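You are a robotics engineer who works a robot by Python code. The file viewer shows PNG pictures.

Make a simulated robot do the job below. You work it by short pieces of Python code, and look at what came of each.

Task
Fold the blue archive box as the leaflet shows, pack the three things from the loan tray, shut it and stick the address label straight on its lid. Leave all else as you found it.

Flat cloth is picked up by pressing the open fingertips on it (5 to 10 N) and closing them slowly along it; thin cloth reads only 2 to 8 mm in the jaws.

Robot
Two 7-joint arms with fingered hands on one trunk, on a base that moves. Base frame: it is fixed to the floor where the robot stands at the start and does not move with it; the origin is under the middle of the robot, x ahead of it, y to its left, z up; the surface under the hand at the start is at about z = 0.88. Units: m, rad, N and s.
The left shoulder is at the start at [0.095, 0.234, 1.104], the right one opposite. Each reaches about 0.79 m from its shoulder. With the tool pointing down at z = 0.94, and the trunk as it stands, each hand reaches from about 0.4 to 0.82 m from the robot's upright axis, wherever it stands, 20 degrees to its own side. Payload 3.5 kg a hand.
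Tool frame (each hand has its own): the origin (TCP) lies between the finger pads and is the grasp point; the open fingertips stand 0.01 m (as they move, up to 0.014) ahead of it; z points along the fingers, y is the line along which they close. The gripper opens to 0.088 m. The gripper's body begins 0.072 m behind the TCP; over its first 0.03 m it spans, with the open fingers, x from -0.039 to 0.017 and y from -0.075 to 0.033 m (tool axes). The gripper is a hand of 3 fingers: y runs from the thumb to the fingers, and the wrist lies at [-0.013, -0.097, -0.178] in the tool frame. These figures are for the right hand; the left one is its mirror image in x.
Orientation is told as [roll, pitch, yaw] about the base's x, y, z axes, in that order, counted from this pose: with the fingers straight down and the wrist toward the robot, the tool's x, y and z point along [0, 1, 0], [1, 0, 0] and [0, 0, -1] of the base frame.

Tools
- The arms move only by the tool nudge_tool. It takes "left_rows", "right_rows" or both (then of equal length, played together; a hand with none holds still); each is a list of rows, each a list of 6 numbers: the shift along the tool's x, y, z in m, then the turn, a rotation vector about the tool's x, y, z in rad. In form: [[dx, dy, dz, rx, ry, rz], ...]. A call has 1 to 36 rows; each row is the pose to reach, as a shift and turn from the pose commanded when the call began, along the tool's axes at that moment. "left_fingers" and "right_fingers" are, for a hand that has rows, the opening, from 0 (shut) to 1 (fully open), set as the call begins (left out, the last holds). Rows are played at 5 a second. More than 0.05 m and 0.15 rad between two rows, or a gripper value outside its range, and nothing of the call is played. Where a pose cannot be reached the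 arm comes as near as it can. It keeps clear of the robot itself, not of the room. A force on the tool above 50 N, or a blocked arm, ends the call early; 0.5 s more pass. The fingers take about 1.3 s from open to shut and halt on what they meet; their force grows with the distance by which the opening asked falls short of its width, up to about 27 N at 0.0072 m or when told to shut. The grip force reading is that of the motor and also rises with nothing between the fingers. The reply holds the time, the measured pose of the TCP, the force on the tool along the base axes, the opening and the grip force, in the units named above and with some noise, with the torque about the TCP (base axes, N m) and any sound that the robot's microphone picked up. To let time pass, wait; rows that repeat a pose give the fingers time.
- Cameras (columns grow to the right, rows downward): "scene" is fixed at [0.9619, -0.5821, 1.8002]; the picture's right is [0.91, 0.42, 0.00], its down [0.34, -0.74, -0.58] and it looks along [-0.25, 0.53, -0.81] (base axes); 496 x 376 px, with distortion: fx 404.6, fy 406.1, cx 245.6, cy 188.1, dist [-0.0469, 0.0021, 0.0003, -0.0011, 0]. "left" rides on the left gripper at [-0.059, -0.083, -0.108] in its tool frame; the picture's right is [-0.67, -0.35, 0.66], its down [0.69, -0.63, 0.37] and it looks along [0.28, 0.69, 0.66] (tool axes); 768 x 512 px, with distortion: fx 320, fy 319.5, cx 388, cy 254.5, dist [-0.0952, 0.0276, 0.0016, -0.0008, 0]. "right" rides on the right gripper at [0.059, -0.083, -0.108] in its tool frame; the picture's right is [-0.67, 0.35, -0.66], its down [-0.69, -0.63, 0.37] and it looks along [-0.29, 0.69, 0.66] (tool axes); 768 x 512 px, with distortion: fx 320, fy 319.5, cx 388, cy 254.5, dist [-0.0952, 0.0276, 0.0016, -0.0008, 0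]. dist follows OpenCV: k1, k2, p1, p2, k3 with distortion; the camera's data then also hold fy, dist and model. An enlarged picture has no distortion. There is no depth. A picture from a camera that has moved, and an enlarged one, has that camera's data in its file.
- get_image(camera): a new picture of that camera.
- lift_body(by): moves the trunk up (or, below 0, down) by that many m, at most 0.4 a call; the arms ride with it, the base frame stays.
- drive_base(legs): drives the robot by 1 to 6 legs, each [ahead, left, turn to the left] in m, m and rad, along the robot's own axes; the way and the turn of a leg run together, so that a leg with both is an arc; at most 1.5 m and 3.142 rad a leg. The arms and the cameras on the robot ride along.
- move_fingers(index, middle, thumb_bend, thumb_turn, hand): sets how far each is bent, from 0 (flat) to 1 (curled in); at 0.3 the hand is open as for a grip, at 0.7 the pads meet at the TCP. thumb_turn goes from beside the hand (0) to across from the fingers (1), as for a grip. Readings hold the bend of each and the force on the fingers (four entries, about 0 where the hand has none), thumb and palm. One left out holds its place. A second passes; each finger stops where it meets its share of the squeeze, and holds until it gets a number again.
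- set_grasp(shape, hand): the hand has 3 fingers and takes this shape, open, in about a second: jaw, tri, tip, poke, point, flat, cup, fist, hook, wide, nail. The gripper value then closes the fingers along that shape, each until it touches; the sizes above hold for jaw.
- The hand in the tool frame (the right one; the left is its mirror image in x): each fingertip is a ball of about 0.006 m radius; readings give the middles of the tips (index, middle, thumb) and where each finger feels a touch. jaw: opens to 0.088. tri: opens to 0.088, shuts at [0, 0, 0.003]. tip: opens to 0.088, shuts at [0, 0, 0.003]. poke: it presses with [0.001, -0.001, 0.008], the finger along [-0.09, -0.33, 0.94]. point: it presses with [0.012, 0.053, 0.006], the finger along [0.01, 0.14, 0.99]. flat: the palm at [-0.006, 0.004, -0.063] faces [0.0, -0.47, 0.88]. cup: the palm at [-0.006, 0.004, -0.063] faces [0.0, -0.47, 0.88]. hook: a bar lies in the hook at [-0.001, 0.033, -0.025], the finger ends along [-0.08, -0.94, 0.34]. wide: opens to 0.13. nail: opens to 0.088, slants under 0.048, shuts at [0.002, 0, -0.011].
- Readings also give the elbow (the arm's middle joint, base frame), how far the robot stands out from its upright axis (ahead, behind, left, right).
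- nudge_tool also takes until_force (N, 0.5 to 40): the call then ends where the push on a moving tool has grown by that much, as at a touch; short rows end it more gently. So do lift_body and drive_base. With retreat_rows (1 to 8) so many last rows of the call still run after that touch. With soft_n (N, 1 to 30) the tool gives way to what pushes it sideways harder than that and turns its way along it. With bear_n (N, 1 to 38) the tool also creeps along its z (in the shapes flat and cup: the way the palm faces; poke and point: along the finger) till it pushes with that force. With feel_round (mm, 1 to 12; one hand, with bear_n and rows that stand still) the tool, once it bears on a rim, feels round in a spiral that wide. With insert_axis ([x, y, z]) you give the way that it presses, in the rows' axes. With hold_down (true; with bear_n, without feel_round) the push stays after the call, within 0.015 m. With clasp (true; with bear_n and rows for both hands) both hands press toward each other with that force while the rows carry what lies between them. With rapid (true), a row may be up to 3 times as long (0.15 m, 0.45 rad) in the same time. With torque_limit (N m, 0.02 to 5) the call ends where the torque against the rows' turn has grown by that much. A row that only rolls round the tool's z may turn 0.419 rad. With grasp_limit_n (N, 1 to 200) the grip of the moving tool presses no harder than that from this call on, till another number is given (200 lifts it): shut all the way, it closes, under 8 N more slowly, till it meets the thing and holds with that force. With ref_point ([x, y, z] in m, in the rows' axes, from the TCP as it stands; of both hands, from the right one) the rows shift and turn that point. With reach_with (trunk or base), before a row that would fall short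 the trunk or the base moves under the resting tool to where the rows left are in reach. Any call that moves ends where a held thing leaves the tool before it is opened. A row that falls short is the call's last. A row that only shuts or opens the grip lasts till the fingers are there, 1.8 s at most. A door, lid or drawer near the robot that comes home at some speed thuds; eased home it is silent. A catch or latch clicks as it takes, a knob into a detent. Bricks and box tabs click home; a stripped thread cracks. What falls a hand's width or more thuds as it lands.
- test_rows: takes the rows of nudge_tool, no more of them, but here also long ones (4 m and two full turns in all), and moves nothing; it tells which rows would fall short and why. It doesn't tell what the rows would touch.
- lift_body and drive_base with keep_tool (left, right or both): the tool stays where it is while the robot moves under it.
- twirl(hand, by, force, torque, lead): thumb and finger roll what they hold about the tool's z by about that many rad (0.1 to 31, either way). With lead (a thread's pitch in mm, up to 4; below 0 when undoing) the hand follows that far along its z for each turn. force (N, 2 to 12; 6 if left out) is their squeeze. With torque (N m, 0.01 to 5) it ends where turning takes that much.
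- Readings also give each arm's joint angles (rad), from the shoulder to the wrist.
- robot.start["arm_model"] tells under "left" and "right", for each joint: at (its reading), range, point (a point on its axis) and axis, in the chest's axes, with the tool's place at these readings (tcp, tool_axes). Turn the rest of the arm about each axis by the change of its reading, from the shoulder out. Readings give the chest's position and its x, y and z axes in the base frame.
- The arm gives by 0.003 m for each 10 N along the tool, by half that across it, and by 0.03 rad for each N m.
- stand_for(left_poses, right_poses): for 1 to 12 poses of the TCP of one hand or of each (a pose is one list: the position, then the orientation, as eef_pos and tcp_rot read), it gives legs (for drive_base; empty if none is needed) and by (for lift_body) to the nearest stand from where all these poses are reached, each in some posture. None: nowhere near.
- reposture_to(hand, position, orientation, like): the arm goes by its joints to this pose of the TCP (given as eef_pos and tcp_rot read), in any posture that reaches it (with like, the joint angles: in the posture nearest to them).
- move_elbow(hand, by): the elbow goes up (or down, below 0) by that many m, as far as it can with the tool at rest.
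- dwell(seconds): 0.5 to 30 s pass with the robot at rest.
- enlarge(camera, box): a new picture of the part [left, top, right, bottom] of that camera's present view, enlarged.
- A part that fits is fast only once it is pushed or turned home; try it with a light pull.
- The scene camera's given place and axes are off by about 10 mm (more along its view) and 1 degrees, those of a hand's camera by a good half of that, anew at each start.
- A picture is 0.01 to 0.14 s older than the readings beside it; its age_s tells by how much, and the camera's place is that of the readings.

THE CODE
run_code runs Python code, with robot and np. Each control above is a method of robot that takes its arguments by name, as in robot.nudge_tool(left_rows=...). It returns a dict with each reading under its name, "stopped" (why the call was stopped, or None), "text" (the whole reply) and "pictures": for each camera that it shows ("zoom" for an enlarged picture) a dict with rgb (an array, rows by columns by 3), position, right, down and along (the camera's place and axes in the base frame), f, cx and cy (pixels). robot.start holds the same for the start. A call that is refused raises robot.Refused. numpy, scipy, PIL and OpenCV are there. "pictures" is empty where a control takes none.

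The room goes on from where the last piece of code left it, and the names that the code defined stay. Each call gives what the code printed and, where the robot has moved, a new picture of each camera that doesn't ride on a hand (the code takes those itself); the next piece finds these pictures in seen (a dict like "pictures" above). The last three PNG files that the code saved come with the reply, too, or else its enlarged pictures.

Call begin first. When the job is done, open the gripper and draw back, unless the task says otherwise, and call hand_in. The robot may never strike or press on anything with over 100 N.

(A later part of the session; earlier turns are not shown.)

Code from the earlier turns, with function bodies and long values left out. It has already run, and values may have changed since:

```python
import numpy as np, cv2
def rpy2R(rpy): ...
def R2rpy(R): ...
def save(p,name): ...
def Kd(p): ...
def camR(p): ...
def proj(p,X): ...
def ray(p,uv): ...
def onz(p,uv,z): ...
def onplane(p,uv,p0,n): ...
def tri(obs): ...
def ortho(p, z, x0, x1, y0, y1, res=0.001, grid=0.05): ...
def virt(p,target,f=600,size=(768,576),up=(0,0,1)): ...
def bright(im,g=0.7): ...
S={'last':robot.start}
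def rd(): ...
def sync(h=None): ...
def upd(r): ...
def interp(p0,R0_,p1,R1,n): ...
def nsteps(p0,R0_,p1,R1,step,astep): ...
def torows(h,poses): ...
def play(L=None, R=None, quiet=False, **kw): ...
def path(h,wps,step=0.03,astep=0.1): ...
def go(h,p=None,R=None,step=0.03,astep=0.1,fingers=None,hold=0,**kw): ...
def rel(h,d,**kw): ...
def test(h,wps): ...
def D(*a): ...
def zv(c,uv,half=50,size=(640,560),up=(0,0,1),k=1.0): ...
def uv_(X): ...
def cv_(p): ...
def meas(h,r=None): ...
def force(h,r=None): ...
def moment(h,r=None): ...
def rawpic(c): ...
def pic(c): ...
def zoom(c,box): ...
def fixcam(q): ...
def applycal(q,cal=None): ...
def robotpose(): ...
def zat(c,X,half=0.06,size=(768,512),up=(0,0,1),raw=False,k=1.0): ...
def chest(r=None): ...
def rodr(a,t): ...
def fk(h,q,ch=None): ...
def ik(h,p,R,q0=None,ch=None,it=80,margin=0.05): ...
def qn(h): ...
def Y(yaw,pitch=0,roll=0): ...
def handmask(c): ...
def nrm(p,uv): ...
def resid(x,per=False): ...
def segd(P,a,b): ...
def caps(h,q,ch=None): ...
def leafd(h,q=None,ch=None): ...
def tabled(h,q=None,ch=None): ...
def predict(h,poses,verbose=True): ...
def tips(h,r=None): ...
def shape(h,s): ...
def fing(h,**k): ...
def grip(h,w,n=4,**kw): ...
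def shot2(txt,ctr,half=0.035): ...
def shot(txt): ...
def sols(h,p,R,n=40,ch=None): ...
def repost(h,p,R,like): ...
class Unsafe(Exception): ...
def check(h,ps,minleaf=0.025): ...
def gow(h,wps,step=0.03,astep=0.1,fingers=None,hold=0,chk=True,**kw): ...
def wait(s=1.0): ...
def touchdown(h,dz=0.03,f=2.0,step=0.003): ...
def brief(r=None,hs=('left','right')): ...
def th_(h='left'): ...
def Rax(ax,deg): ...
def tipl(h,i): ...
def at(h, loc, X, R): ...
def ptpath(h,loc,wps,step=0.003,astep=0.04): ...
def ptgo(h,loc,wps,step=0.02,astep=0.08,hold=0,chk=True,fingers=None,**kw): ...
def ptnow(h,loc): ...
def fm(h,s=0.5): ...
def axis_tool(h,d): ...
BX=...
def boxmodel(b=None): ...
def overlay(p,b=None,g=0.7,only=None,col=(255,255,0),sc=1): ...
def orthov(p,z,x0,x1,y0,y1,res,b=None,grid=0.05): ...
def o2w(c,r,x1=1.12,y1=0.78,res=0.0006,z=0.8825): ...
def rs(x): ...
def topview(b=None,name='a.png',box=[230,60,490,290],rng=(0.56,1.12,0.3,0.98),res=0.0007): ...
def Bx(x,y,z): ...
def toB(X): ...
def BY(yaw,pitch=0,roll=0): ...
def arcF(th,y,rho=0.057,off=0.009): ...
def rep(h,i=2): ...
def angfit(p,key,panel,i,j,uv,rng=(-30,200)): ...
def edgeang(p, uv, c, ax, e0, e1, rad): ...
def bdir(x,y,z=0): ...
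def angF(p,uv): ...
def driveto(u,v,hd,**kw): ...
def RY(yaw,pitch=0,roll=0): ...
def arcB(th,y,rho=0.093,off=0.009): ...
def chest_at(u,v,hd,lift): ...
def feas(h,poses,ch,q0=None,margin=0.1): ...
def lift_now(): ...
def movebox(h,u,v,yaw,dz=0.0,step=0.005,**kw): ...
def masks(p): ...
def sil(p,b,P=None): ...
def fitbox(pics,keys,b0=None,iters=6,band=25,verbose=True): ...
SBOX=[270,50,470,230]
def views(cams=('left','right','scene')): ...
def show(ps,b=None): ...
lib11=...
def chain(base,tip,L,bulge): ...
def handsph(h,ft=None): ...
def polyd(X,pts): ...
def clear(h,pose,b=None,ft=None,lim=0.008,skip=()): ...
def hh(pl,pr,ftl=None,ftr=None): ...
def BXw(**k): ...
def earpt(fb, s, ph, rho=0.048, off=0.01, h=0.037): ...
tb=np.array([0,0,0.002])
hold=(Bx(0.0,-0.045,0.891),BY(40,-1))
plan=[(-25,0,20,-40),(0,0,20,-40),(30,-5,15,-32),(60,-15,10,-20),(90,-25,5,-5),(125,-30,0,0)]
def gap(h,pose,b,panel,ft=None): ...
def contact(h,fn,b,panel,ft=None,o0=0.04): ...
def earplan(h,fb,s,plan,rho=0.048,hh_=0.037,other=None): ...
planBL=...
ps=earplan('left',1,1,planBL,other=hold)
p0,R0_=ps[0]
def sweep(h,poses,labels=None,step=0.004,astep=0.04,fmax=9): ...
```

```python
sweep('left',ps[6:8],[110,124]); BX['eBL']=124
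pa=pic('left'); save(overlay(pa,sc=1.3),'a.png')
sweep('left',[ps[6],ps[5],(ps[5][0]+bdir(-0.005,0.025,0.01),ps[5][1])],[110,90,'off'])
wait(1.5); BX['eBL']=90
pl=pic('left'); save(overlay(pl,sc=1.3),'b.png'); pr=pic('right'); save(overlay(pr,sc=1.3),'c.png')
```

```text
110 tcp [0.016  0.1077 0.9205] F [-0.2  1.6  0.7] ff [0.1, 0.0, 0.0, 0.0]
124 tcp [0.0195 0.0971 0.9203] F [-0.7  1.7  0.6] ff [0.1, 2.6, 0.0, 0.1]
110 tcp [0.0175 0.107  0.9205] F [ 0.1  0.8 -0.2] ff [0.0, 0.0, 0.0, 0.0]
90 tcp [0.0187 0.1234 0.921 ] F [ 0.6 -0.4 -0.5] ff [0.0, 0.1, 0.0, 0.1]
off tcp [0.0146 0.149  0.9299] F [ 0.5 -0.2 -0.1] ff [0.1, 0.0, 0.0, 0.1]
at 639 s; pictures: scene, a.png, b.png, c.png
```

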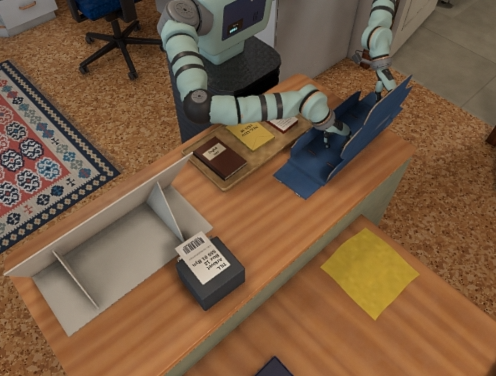

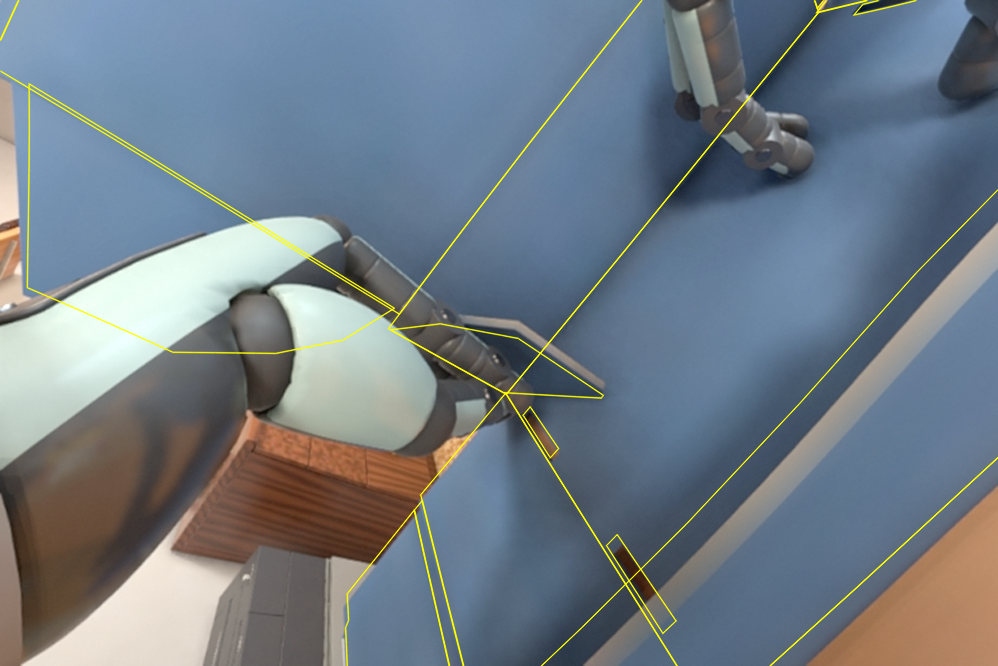

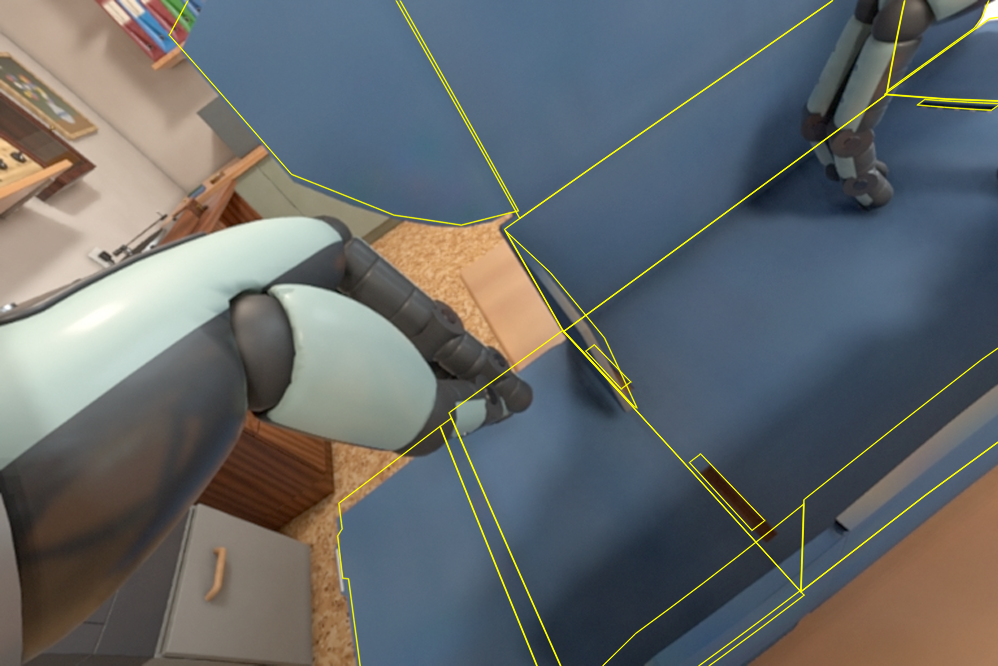

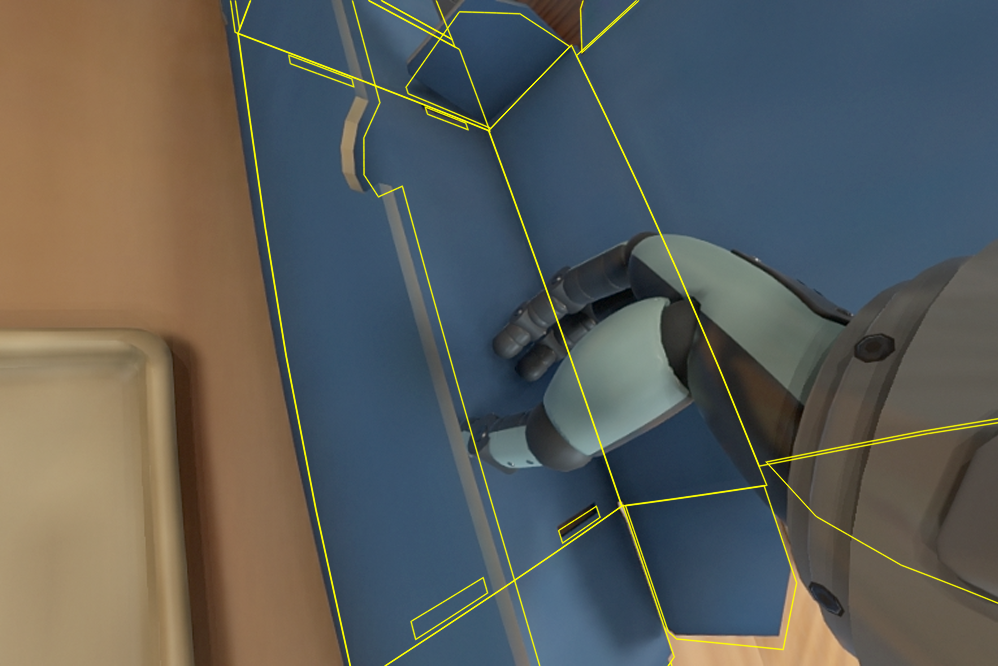

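```python
BX.update(eBL=88,B=88,lid=-1.5)
print(angF(pr,(458/1.3,430/1.3)),angF(pr,(405/1.3,250/1.3)),angF(pl,(920/1.3,460/1.3)))
BX['F']=91
hold=meas('right')
planFL=[(-12,0,-20,-10),(10,0,-20,-10),(30,0,-20,-10),(50,0,-15,-12),(70,0,-10,-12),(90,0,-10,-12),(110,0,-10,-12),(126,0,-10,-12)]
ps=earplan('left',-1,1,planFL,other=hold,rho=0.046)
planFL=[(-12,0,-20,-10),(10,0,-20,-10),(30,-10,-20,-10),(50,-25,-20,-5),(70,-40,-20,0),(90,-55,-20,0),(110,-65,-20,0),(126,-70,-20,0)]
ps2=earplan('left',-1,1,planFL,other=hold,rho=0.046)
print(test('left',ps)[:100]); print(test('left',ps2)[:100])
```

```text
[(92.8, -0.059), (-167.5, -0.055)] [(92.1, -0.025), (-165.8, 0.03)] [(89.3, 0.092), (-102.0, 0.024)]
-12 0.022 mid1 {} (172, 'cam', 'cam')
10 0.017 mid2 {} (167, 'cam', 'cam')
30 0.012 mid1 {} (155, 'cam', 'cam')
50 0.01 idx1 {} (144, 'cam', 'cam')
70 0.011 idx2 {} (129, 'cam', 'cam')
90 0.012 idx2 {} (114, 'cam', 'cam')
110 0.013 idx2 {'eBL': ('mid1', 7)} (99, 'cam', 'cam')
126 0.021 th1 {'eBL': ('mid1', 4)} (92, 'cam', 'cam')
-12 0.022 mid1 {} (172, 'cam', 'cam')
10 0.017 mid2 {} (167, 'cam', 'cam')
30 0.014 mid1 {} (180, 'cam', 'cam')
50 0.013 mid1 {} (167, 'idx1', 'idx0')
70 0.012 mid1 {} (149, 'idx0', 'idx0')
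90 0.012 idx1 {} (129, 'mid0', 'idx0')
110 0.013 idx1 {} (111, 'mid0', 'idx0')
126 0.014 idx1 {} (99, 'mid0', 'idx0')
every row is in reach
left fingertips at the last pose, as now bent (base frame): [[0.887, 0.411, 0.
every row is in reach
left fingertips at the last pose, as now bent (base frame): [[0.88, 0.412, 0.9
at 641 s; pictures: scene
```

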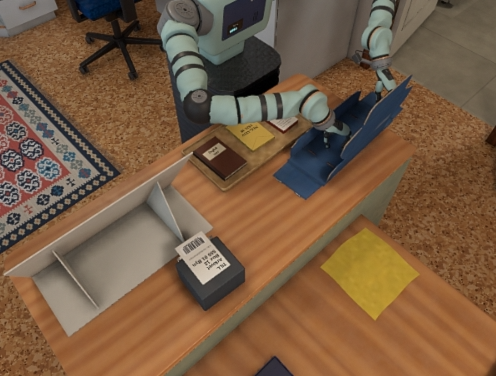

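```python
p0,R0_=ps2[0]
gow('left',[(Bx(0.0,0.215,0.94),None),(p0+bdir(-0.005,0.06,0.01),R0_),(p0,R0_)],step=0.015,quiet=True)
sweep('left',ps2[1:],[p[0] for p in planFL[1:]]); BX['eFL']=126
pa=pic('left'); save(overlay(pa,sc=1.3),'a.png')
sweep('left',[ps2[6],ps2[5],(ps2[5][0]+bdir(0,0.035,0.03),ps2[5][1])],[110,90,'off'])
wait(1.5); BX['eFL']=90
pl=pic('left'); save(overlay(pl,sc=1.3),'b.png'); pr=pic('right'); save(overlay(pr,sc=1.3),'c.png')
```

```text
10 tcp [-0.0766  0.1593  0.9212] F [-1.   0.3  0.4] ff [0.0, 0.4, 0.1, 0.0]
30 tcp [-0.0582  0.1588  0.9204] F [-2.9  1.8 -0.4] ff [0.0, 2.7, 0.0, 0.0]
50 tcp [-0.0411  0.1521  0.9203] F [-3.   2.8  0.6] ff [0.0, 4.2, 0.0, 0.0]
70 tcp [-0.0296  0.1435  0.9216] F [-2.6  9.7  4.1] ff [0.0, 10.0, 0.1, 0.0]
abort
110 tcp [-0.0202  0.1089  0.9204] F [ 0.3  0.1 -0.3] ff [0.1, 0.0, 0.0, 0.1]
90 tcp [-0.0236  0.1242  0.9213] F [-0.4  0.6  0.2] ff [0.0, 0.1, 0.1, 0.1]
off tcp [-0.0216  0.1582  0.95  ] F [ 0.6 -0.6  0.2] ff [0.0, 0.0, 0.0, 0.0]
at 665 s; pictures: scene, a.png, b.png, c.png
```

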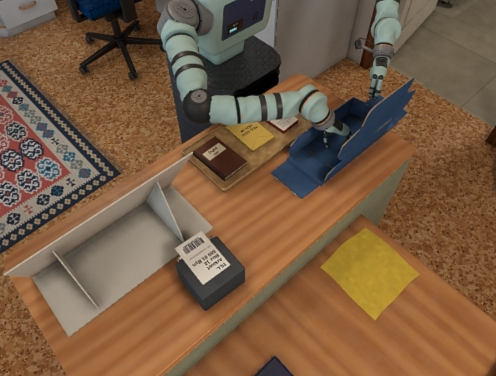

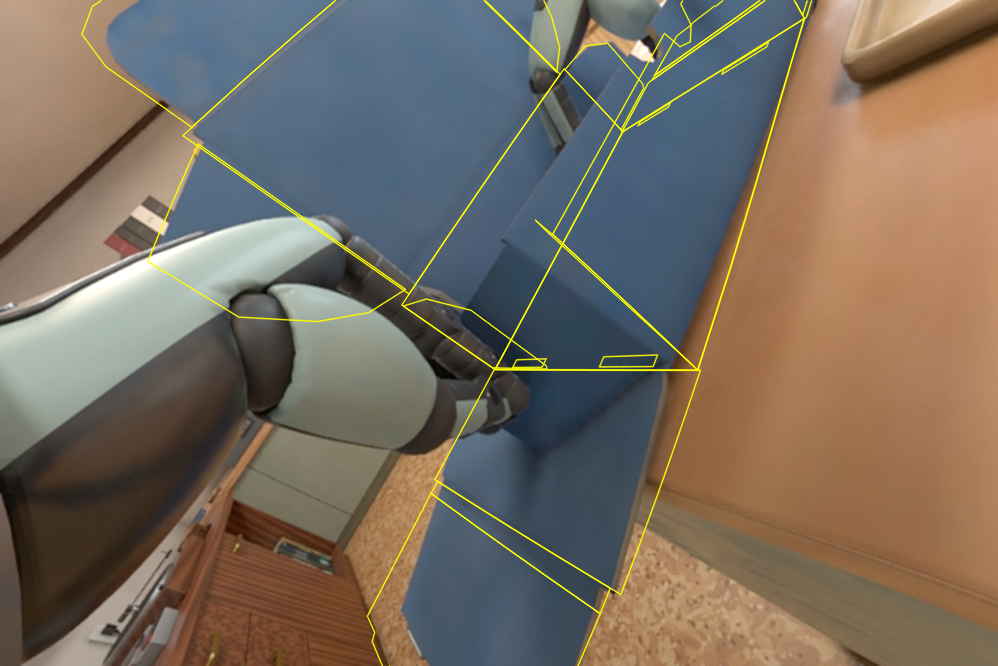

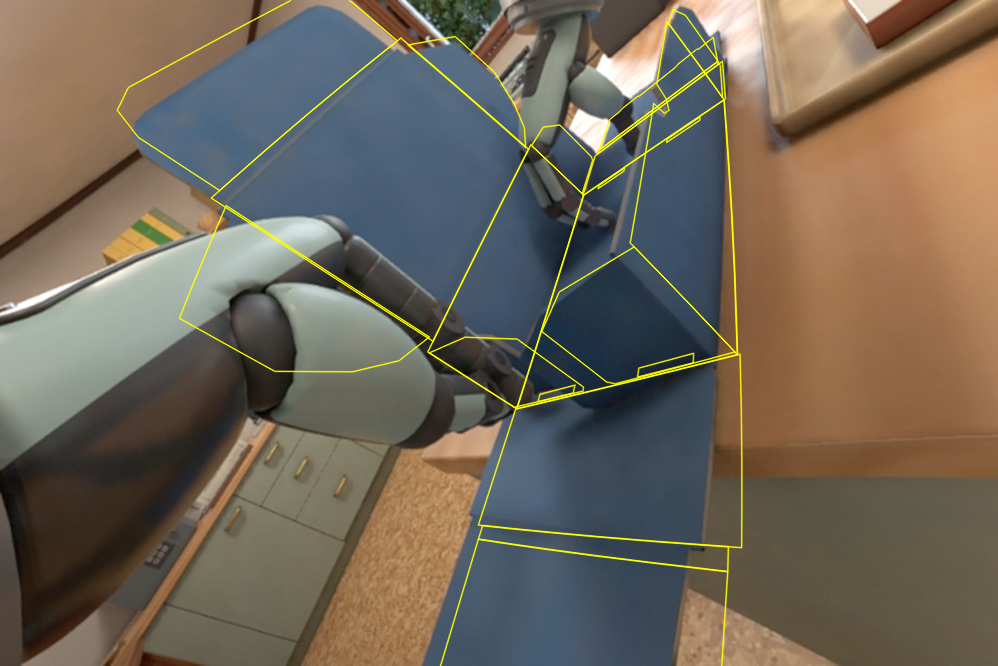

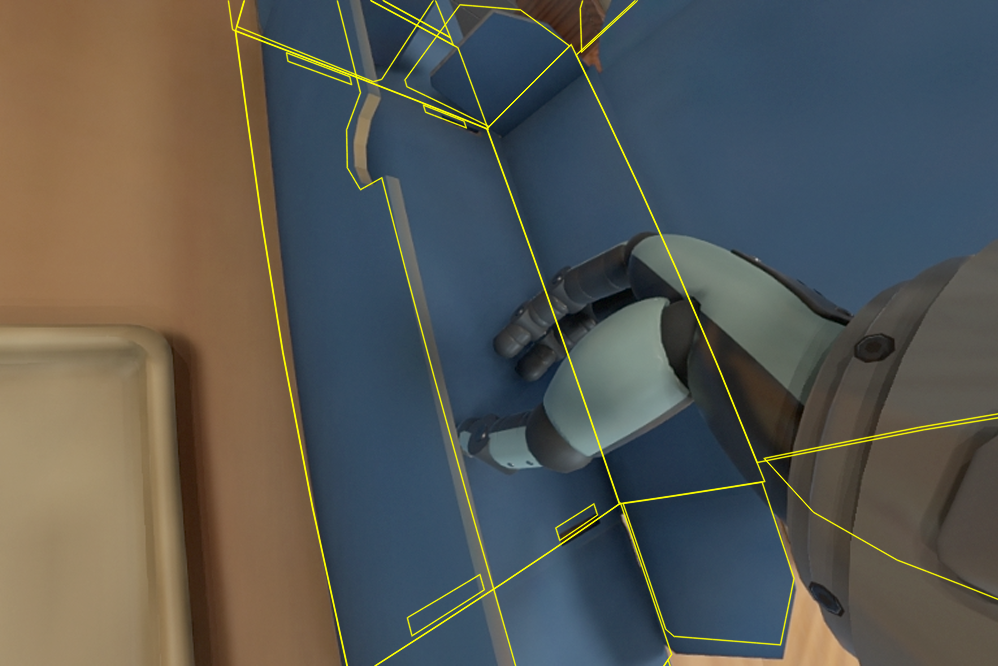

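```python
def sweep(h,poses,labels=None,step=0.004,astep=0.04,fmax=7):
    for k,(p,R) in enumerate(poses):
        r=go(h,p,R,step=step,astep=astep,hold=2,quiet=True)
        ff=r[h+'_finger forces']
        print(labels[k] if labels else k,'tcp',toB(meas(h)[0]),'F',force(h).round(1),'ff',[ff[0],ff[1],ff[4],ff[5]])
        if r['stopped'] or np.linalg.norm(force(h))>fmax: raise Unsafe('sweep aborted')
go('left',Bx(-0.03,0.21,1.01),BY(-35,5),quiet=True)
VW=views(); BX.update(eFL=78,v=0.612,yaw=0,u=0.693)
b=fitbox(VW,['u','v','yaw','F','B','lid','L']); BX.update(b); show(VW)
```

```text
{'u': 0.6984, 'v': 0.6148, 'yaw': -0.4, 'F': 91.3, 'B': 84.6, 'lid': -0.4, 'L': -0.4}
at 667 s; pictures: scene, a.png, b.png, c.png
```

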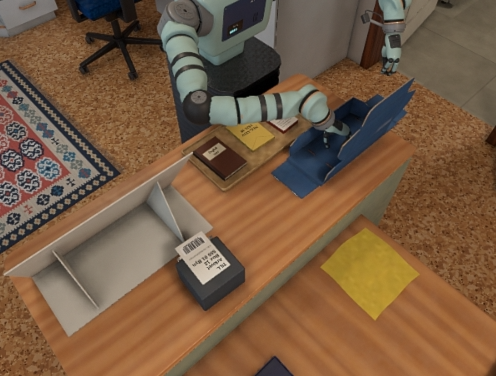

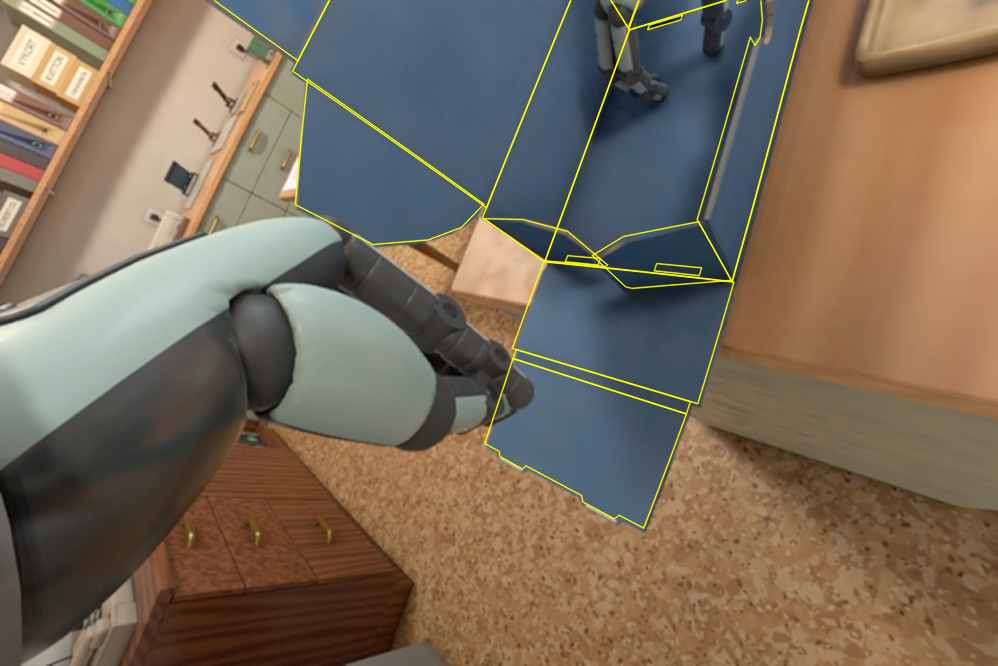

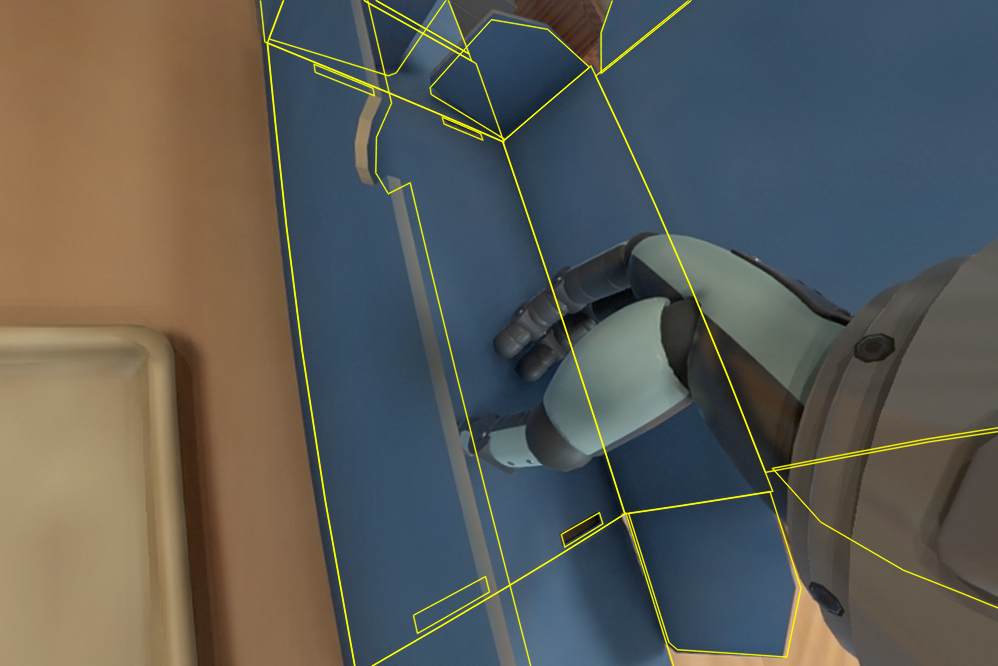

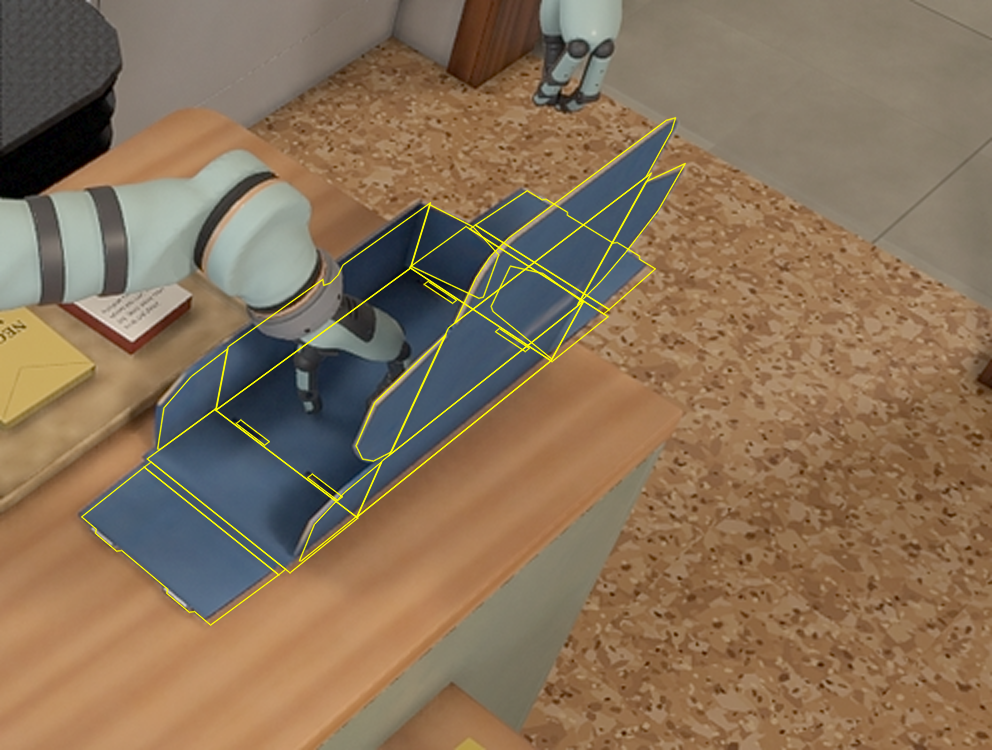

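```python
BX.update(u=0.697,v=0.614,yaw=-0.5,F=90,L=0)
sync('right'); hold=meas('right'); brief(hs=('right',))
planFL=[(65,-60,-35,0),(85,-65,-35,0),(98,-65,-35,0),(110,-68,-35,0),(120,-70,-35,0),(128,-70,-35,0)]
ps2=earplan('left',-1,1,planFL,other=hold,rho=0.046,hh_=0.034)
gow('left',[(ps2[0][0]+bdir(0,0.02,0.02),ps2[0][1]),ps2[0]],step=0.012,quiet=True)
sweep('left',ps2[1:],[p[0] for p in planFL[1:]],fmax=5); BX['eFL']=126
pa=pic('left'); save(overlay(pa,sc=1.3),'a.png')
sweep('left',[ps2[3],ps2[1],(ps2[1][0]+bdir(0,0.035,0.03),ps2[1][1])],[110,85,'off'])
go('left',Bx(-0.03,0.21,1.01),BY(-35,5),quiet=True); BX['eFL']=90
pl=pic('left'); save(overlay(pl,sc=1.3),'b.png'); pr=pic('right'); save(overlay(pr,sc=1.3),'c.png')
```

```text
r p [0.696  0.5699 0.8942] rpy [-0.  -0.5 42.5] F [-0.2 -2.  14.7] w 0.0323 ff [0.0, 0.1, 13.9, 0.1]  touch [None, None, [0.6751, 0.5554, 0.8847]]
65 0.014 mid1 {} (152, 'mid1', 'idx0')
85 0.011 mid1 {} (132, 'mid1', 'idx0')
98 0.011 idx2 {} (120, 'mid1', 'idx0')
110 0.011 idx2 {} (111, 'mid1', 'idx0')
120 0.012 idx2 {} (104, 'mid1', 'idx0')
128 0.013 idx2 {} (99, 'mid1', 'idx0')
85 tcp [-0.0228  0.1275  0.918 ] F [-0.3 -0.7 -1.1] ff [0.0, 0.1, 0.0, 0.0]
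98 tcp [-0.02    0.1159  0.9173] F [-0.6  1.  -0.3] ff [0.0, 0.4, 0.0, 0.0]
110 tcp [-0.0209  0.1067  0.9169] F [0.2 0.3 0. ] ff [0.0, 0.0, 0.0, 0.0]
120 tcp [-0.0221  0.0995  0.9171] F [-0.5  1.2  0.1] ff [0.0, 0.1, 0.1, 0.0]
128 tcp [-0.0238  0.0956  0.9171] F [0.1 1.2 0.6] ff [0.0, 0.0, 0.0, 0.1]
110 tcp [-0.0205  0.1068  0.9175] F [-0.1  0.7 -0.1] ff [0.0, 0.1, 0.0, 0.0]
85 tcp [-0.022   0.1279  0.9166] F [-1.   0.6  0.1] ff [0.0, 0.1, 0.0, 0.0]
off tcp [-0.0234  0.1623  0.9462] F [-0.1  0.7 -0.8] ff [0.1, 0.0, 0.0, 0.1]
at 690 s; pictures: scene, a.png, b.png, c.png
```

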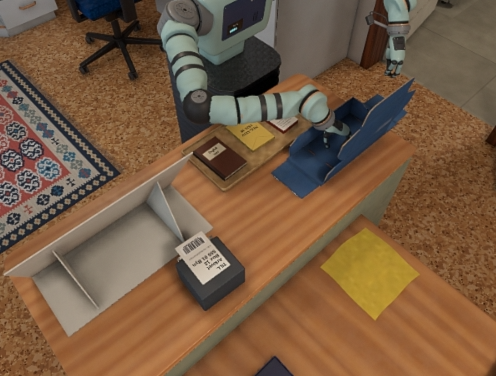

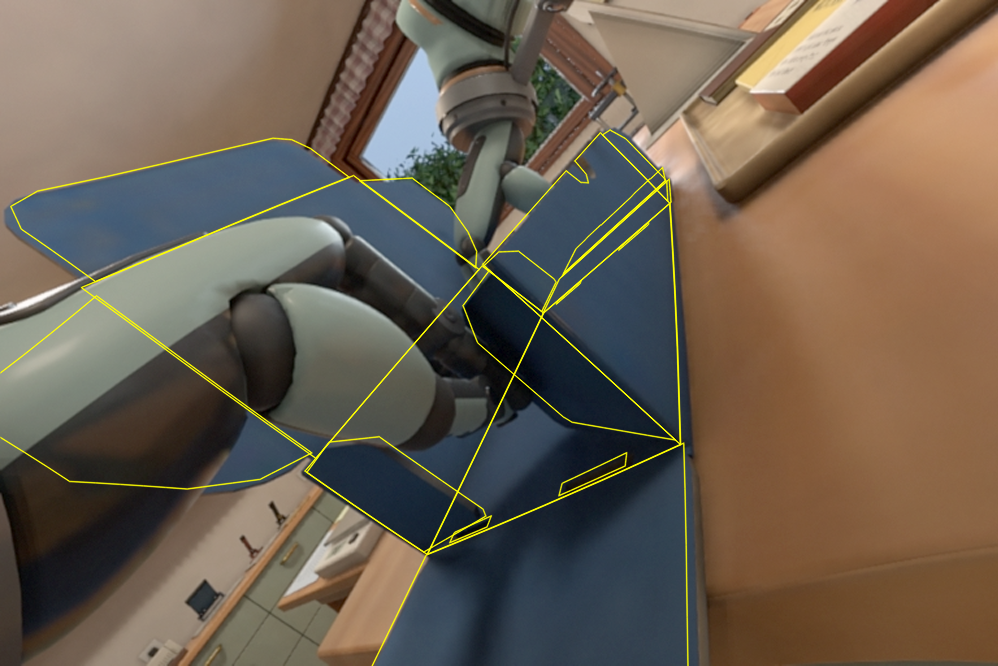

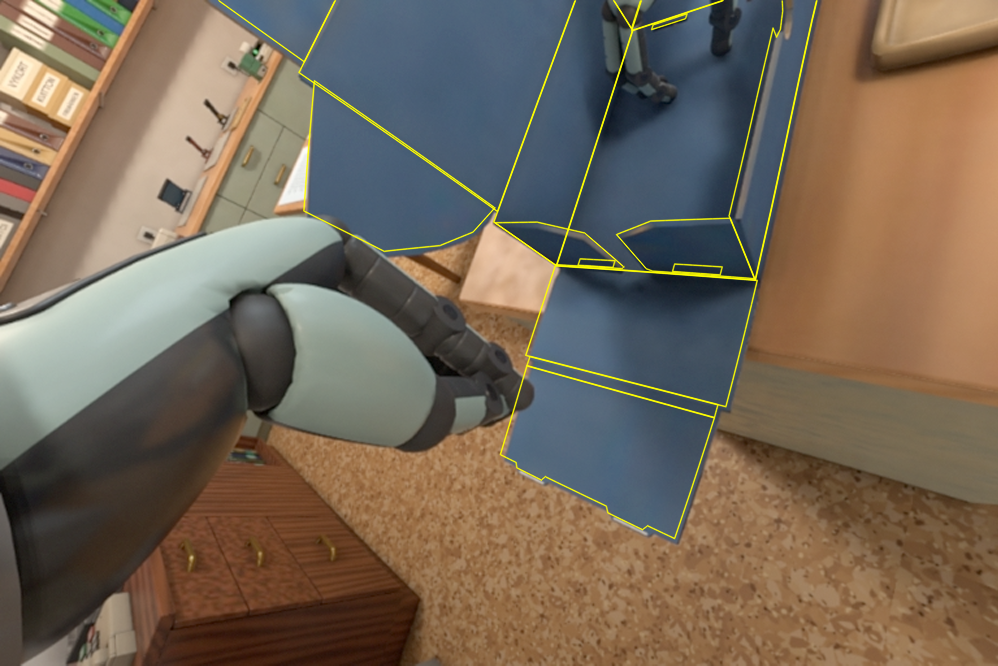

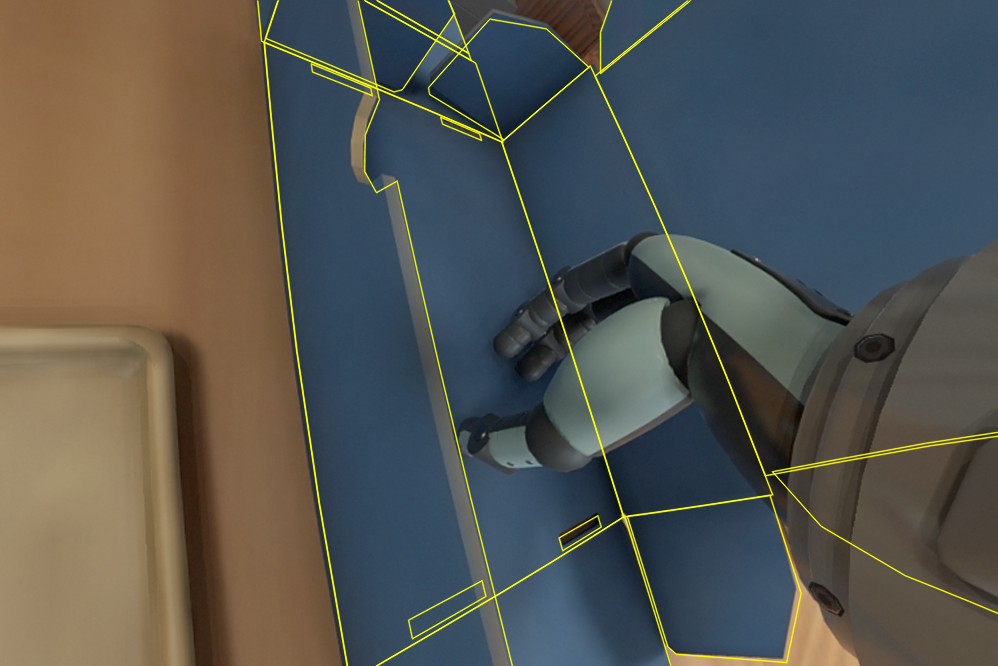

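```python
sync('right'); rel('right',[0,0,0.10],step=0.015,quiet=True)
go('right',Bx(-0.05,-0.20,1.02),BY(10,0),quiet=True); print(leafd('right'))
grip('right',0.0,n=6,quiet=True,grasp_limit_n=12); grip('left',0.35,n=6,quiet=True)
hold=(Bx(0.0,0.04,0.891),BY(-40,1)); print(clear('left',hold))
gow('left',[(Bx(-0.02,0.06,1.01),hold[1]),(Bx(0,0.04,0.97),hold[1]),(hold[0]+[0,0,0.014],hold[1])],quiet=True)
touchdown('left'); r=go('left',None,None,hold=4,bear_n=15,hold_down=True)
VW=views(); b=fitbox(VW,['u','v','yaw','F','B','lid']); BX.update(b); show(VW)
planBR=[(ph,-yw,pt,-rl) for ph,yw,pt,rl in planBL[:-1]]+[(126,10,-10,0)]
ps=earplan('right',1,-1,planBR,other=hold,hh_=0.034)
p0,R0_=ps[0]
predict('right',path('right',[(p0+bdir(-0.02,-0.06,0.08),R0_),(p0+bdir(0,-0.045,0.0),R0_),(p0,R0_)]))
```

```text
(0.142, 'fore')
{'base': ('mid2', -2), 'table': ('mid2', 1)}
  l p [0.6986 0.6537 0.893 ] rpy [ -0.1   1.  -40.2] F [-0.   0.3  1.1] w 0.0305 ff [0.5, 0.3, 0.1, 0.1]  touch [[0.7107, 0.6331, 0.8834], None, None]
  STOPPED: stopped in row 5 (left hand): the force on the tool changed by as much as was asked; the commanded pose now li
  l p [0.6987 0.6531 0.8938] rpy [ -0.2   0.2 -40.2] F [-0.7  0.6 15.8] w 0.03 ff [13.4, 2.5, 0.1, 0.0]  touch [[0.7106, 0.633, 0.8835], [0.7177, 0.646, 0.8843], None]
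{'u': 0.6967, 'v': 0.6144, 'yaw': -0.7, 'F': 91.6, 'B': 85.6, 'lid': -2.7}
-12 0.028 th1 {} (169, 'idx0', 'idx2')
10 0.024 th1 {} (169, 'idx0', 'idx2')
30 0.02 th1 {} (163, 'idx0', 'idx2')
50 0.014 th2 {} (150, 'idx0', 'idx2')
70 0.013 idx2 {} (136, 'idx0', 'idx2')
90 0.013 idx2 {} (120, 'idx0', 'idx2')
110 0.013 idx1 {} (99, 'cam', 'cam')
126 0.016 idx1 {} (70, 'cam', 'cam')
  pred right leaf (0.063, 'fore') table (0.053, 'hand') err 0.0001 q [ 1.37  0.75 -0.97  0.76  2.17 -1.22  0.81]
at 708 s; pictures: scene, a.png, b.png, c.png
```

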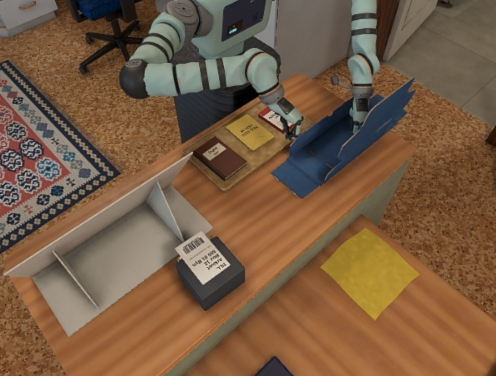

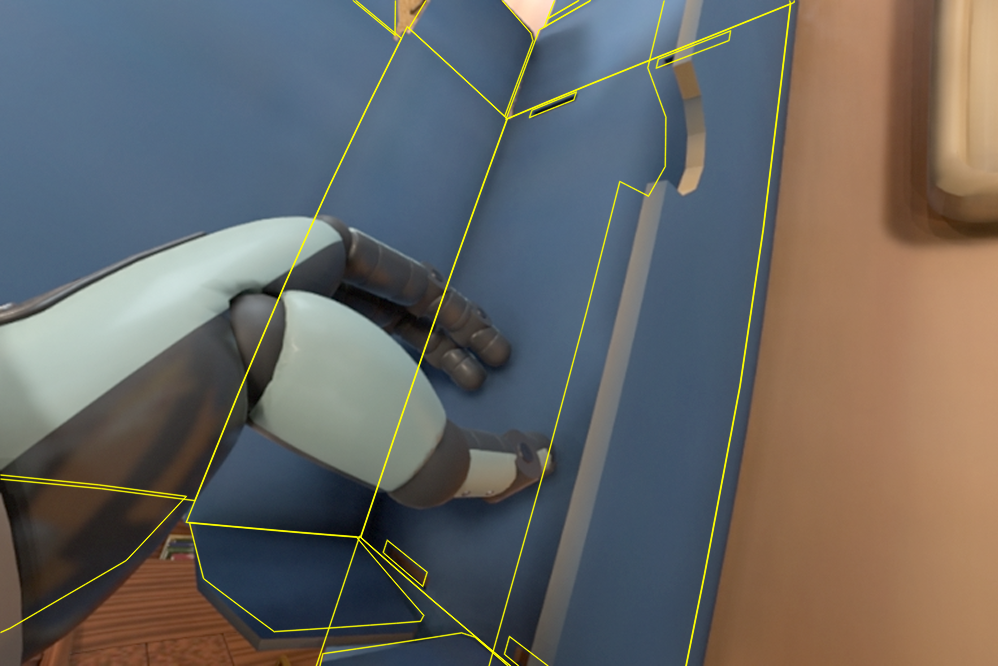

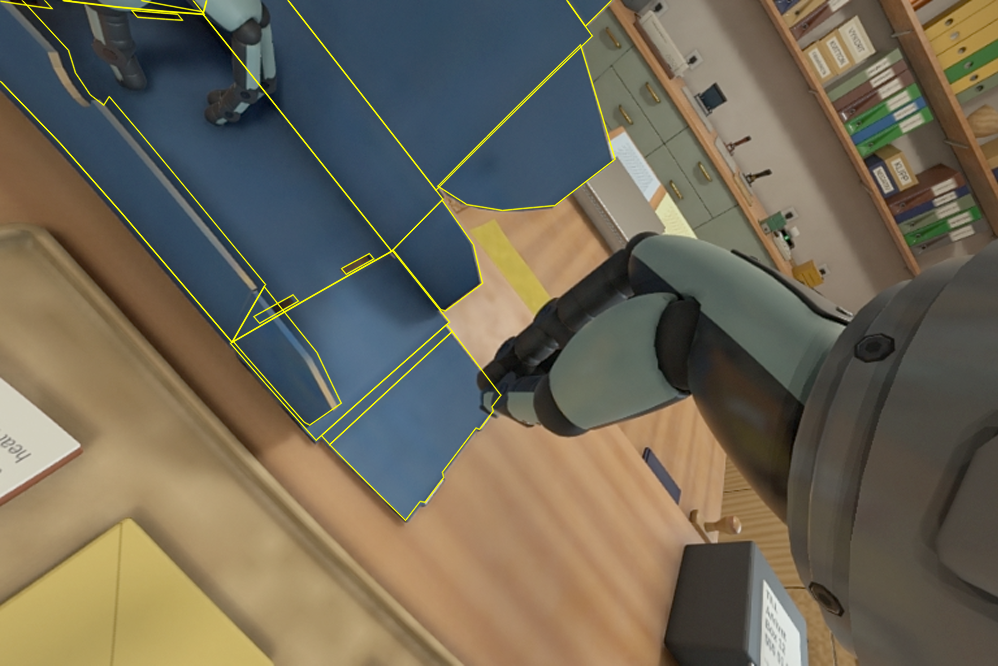

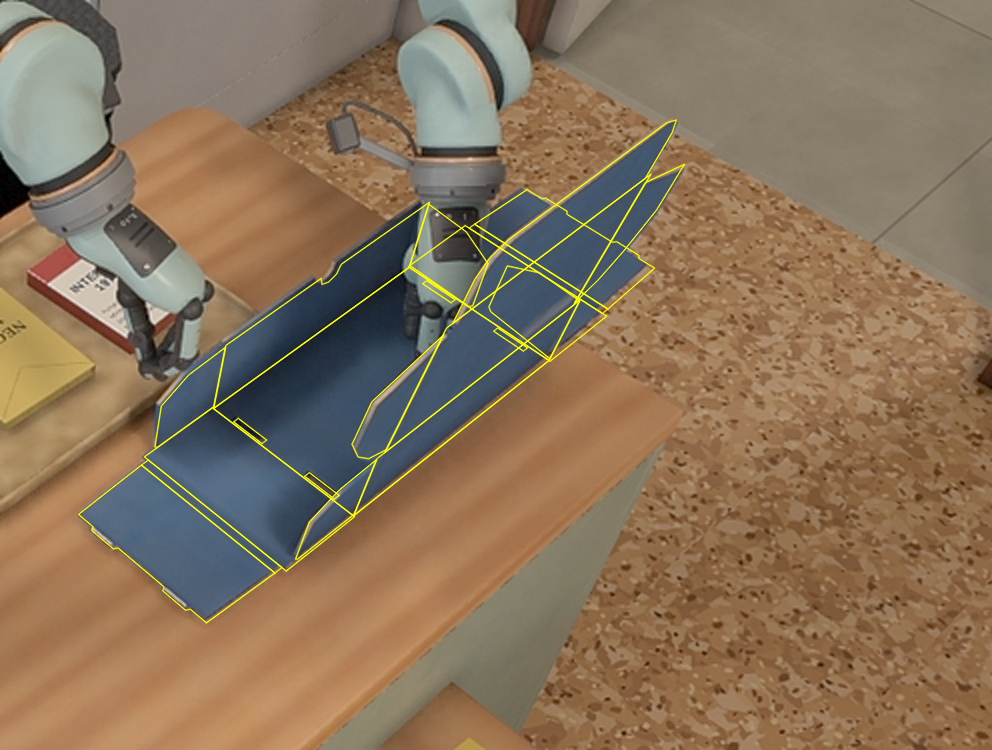

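```python
BX['F']=88.5
gow('right',[(p0+bdir(-0.02,-0.05,0.08),R0_),(p0+bdir(0,-0.04,0.0),R0_)],quiet=True); print(leafd('right'))
go('right',p0,R0_,step=0.005,until_force=3,quiet=True)
sweep('right',ps[1:],[p[0] for p in planBR[1:]],fmax=5); BX['eBR']=126
pa=pic('right'); save(overlay(pa,sc=1.3),'a.png')
sweep('right',[ps[6],ps[5],(ps[5][0]+bdir(-0.005,-0.025,0.01),ps[5][1])],[110,90,'off'])
BX['eBR']=90
pr=pic('right'); save(overlay(pr,sc=1.3),'b.png'); save(overlay(zoom('scene',SBOX),sc=2),'c.png')
```

```text
(0.077, 'fore')
10 tcp [ 0.0819 -0.1657  0.9128] F [ 0.7  0.7 -0.1] ff [0.0, 0.1, 0.5, 0.0]
30 tcp [ 0.0589 -0.1646  0.9132] F [ 1.1 -0.9 -0.2] ff [0.1, 0.0, 1.1, 0.1]
50 tcp [ 0.0379 -0.1549  0.9135] F [ 1.2 -1.2 -0.6] ff [0.0, 0.0, 0.1, 0.1]
70 tcp [ 0.0241 -0.141   0.9124] F [-0.1 -0.3 -0.3] ff [0.0, 0.0, 0.0, 0.0]
90 tcp [ 0.0174 -0.1244  0.9129] F [-0.9 -1.2  0.4] ff [0.0, 0.0, 0.1, 0.0]
110 tcp [ 0.015  -0.1059  0.9128] F [-0.1 -0.7  0.1] ff [0.9, 0.0, 0.0, 0.0]
126 tcp [ 0.0172 -0.0956  0.9133] F [-1.  -0.1  1. ] ff [0.8, 0.6, 0.0, 0.0]
110 tcp [ 0.0151 -0.1074  0.9143] F [-0.3 -0.  -0.2] ff [0.3, 0.0, 0.0, 0.1]
90 tcp [ 0.0183 -0.1238  0.9136] F [ 1.5 -0.2  0.4] ff [0.1, 0.0, 0.1, 0.0]
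off tcp [ 0.0136 -0.1507  0.9236] F [0.7 0.1 0.1] ff [0.0, 0.1, 0.0, 0.0]
at 732 s; pictures: scene, a.png, b.png, c.png
```

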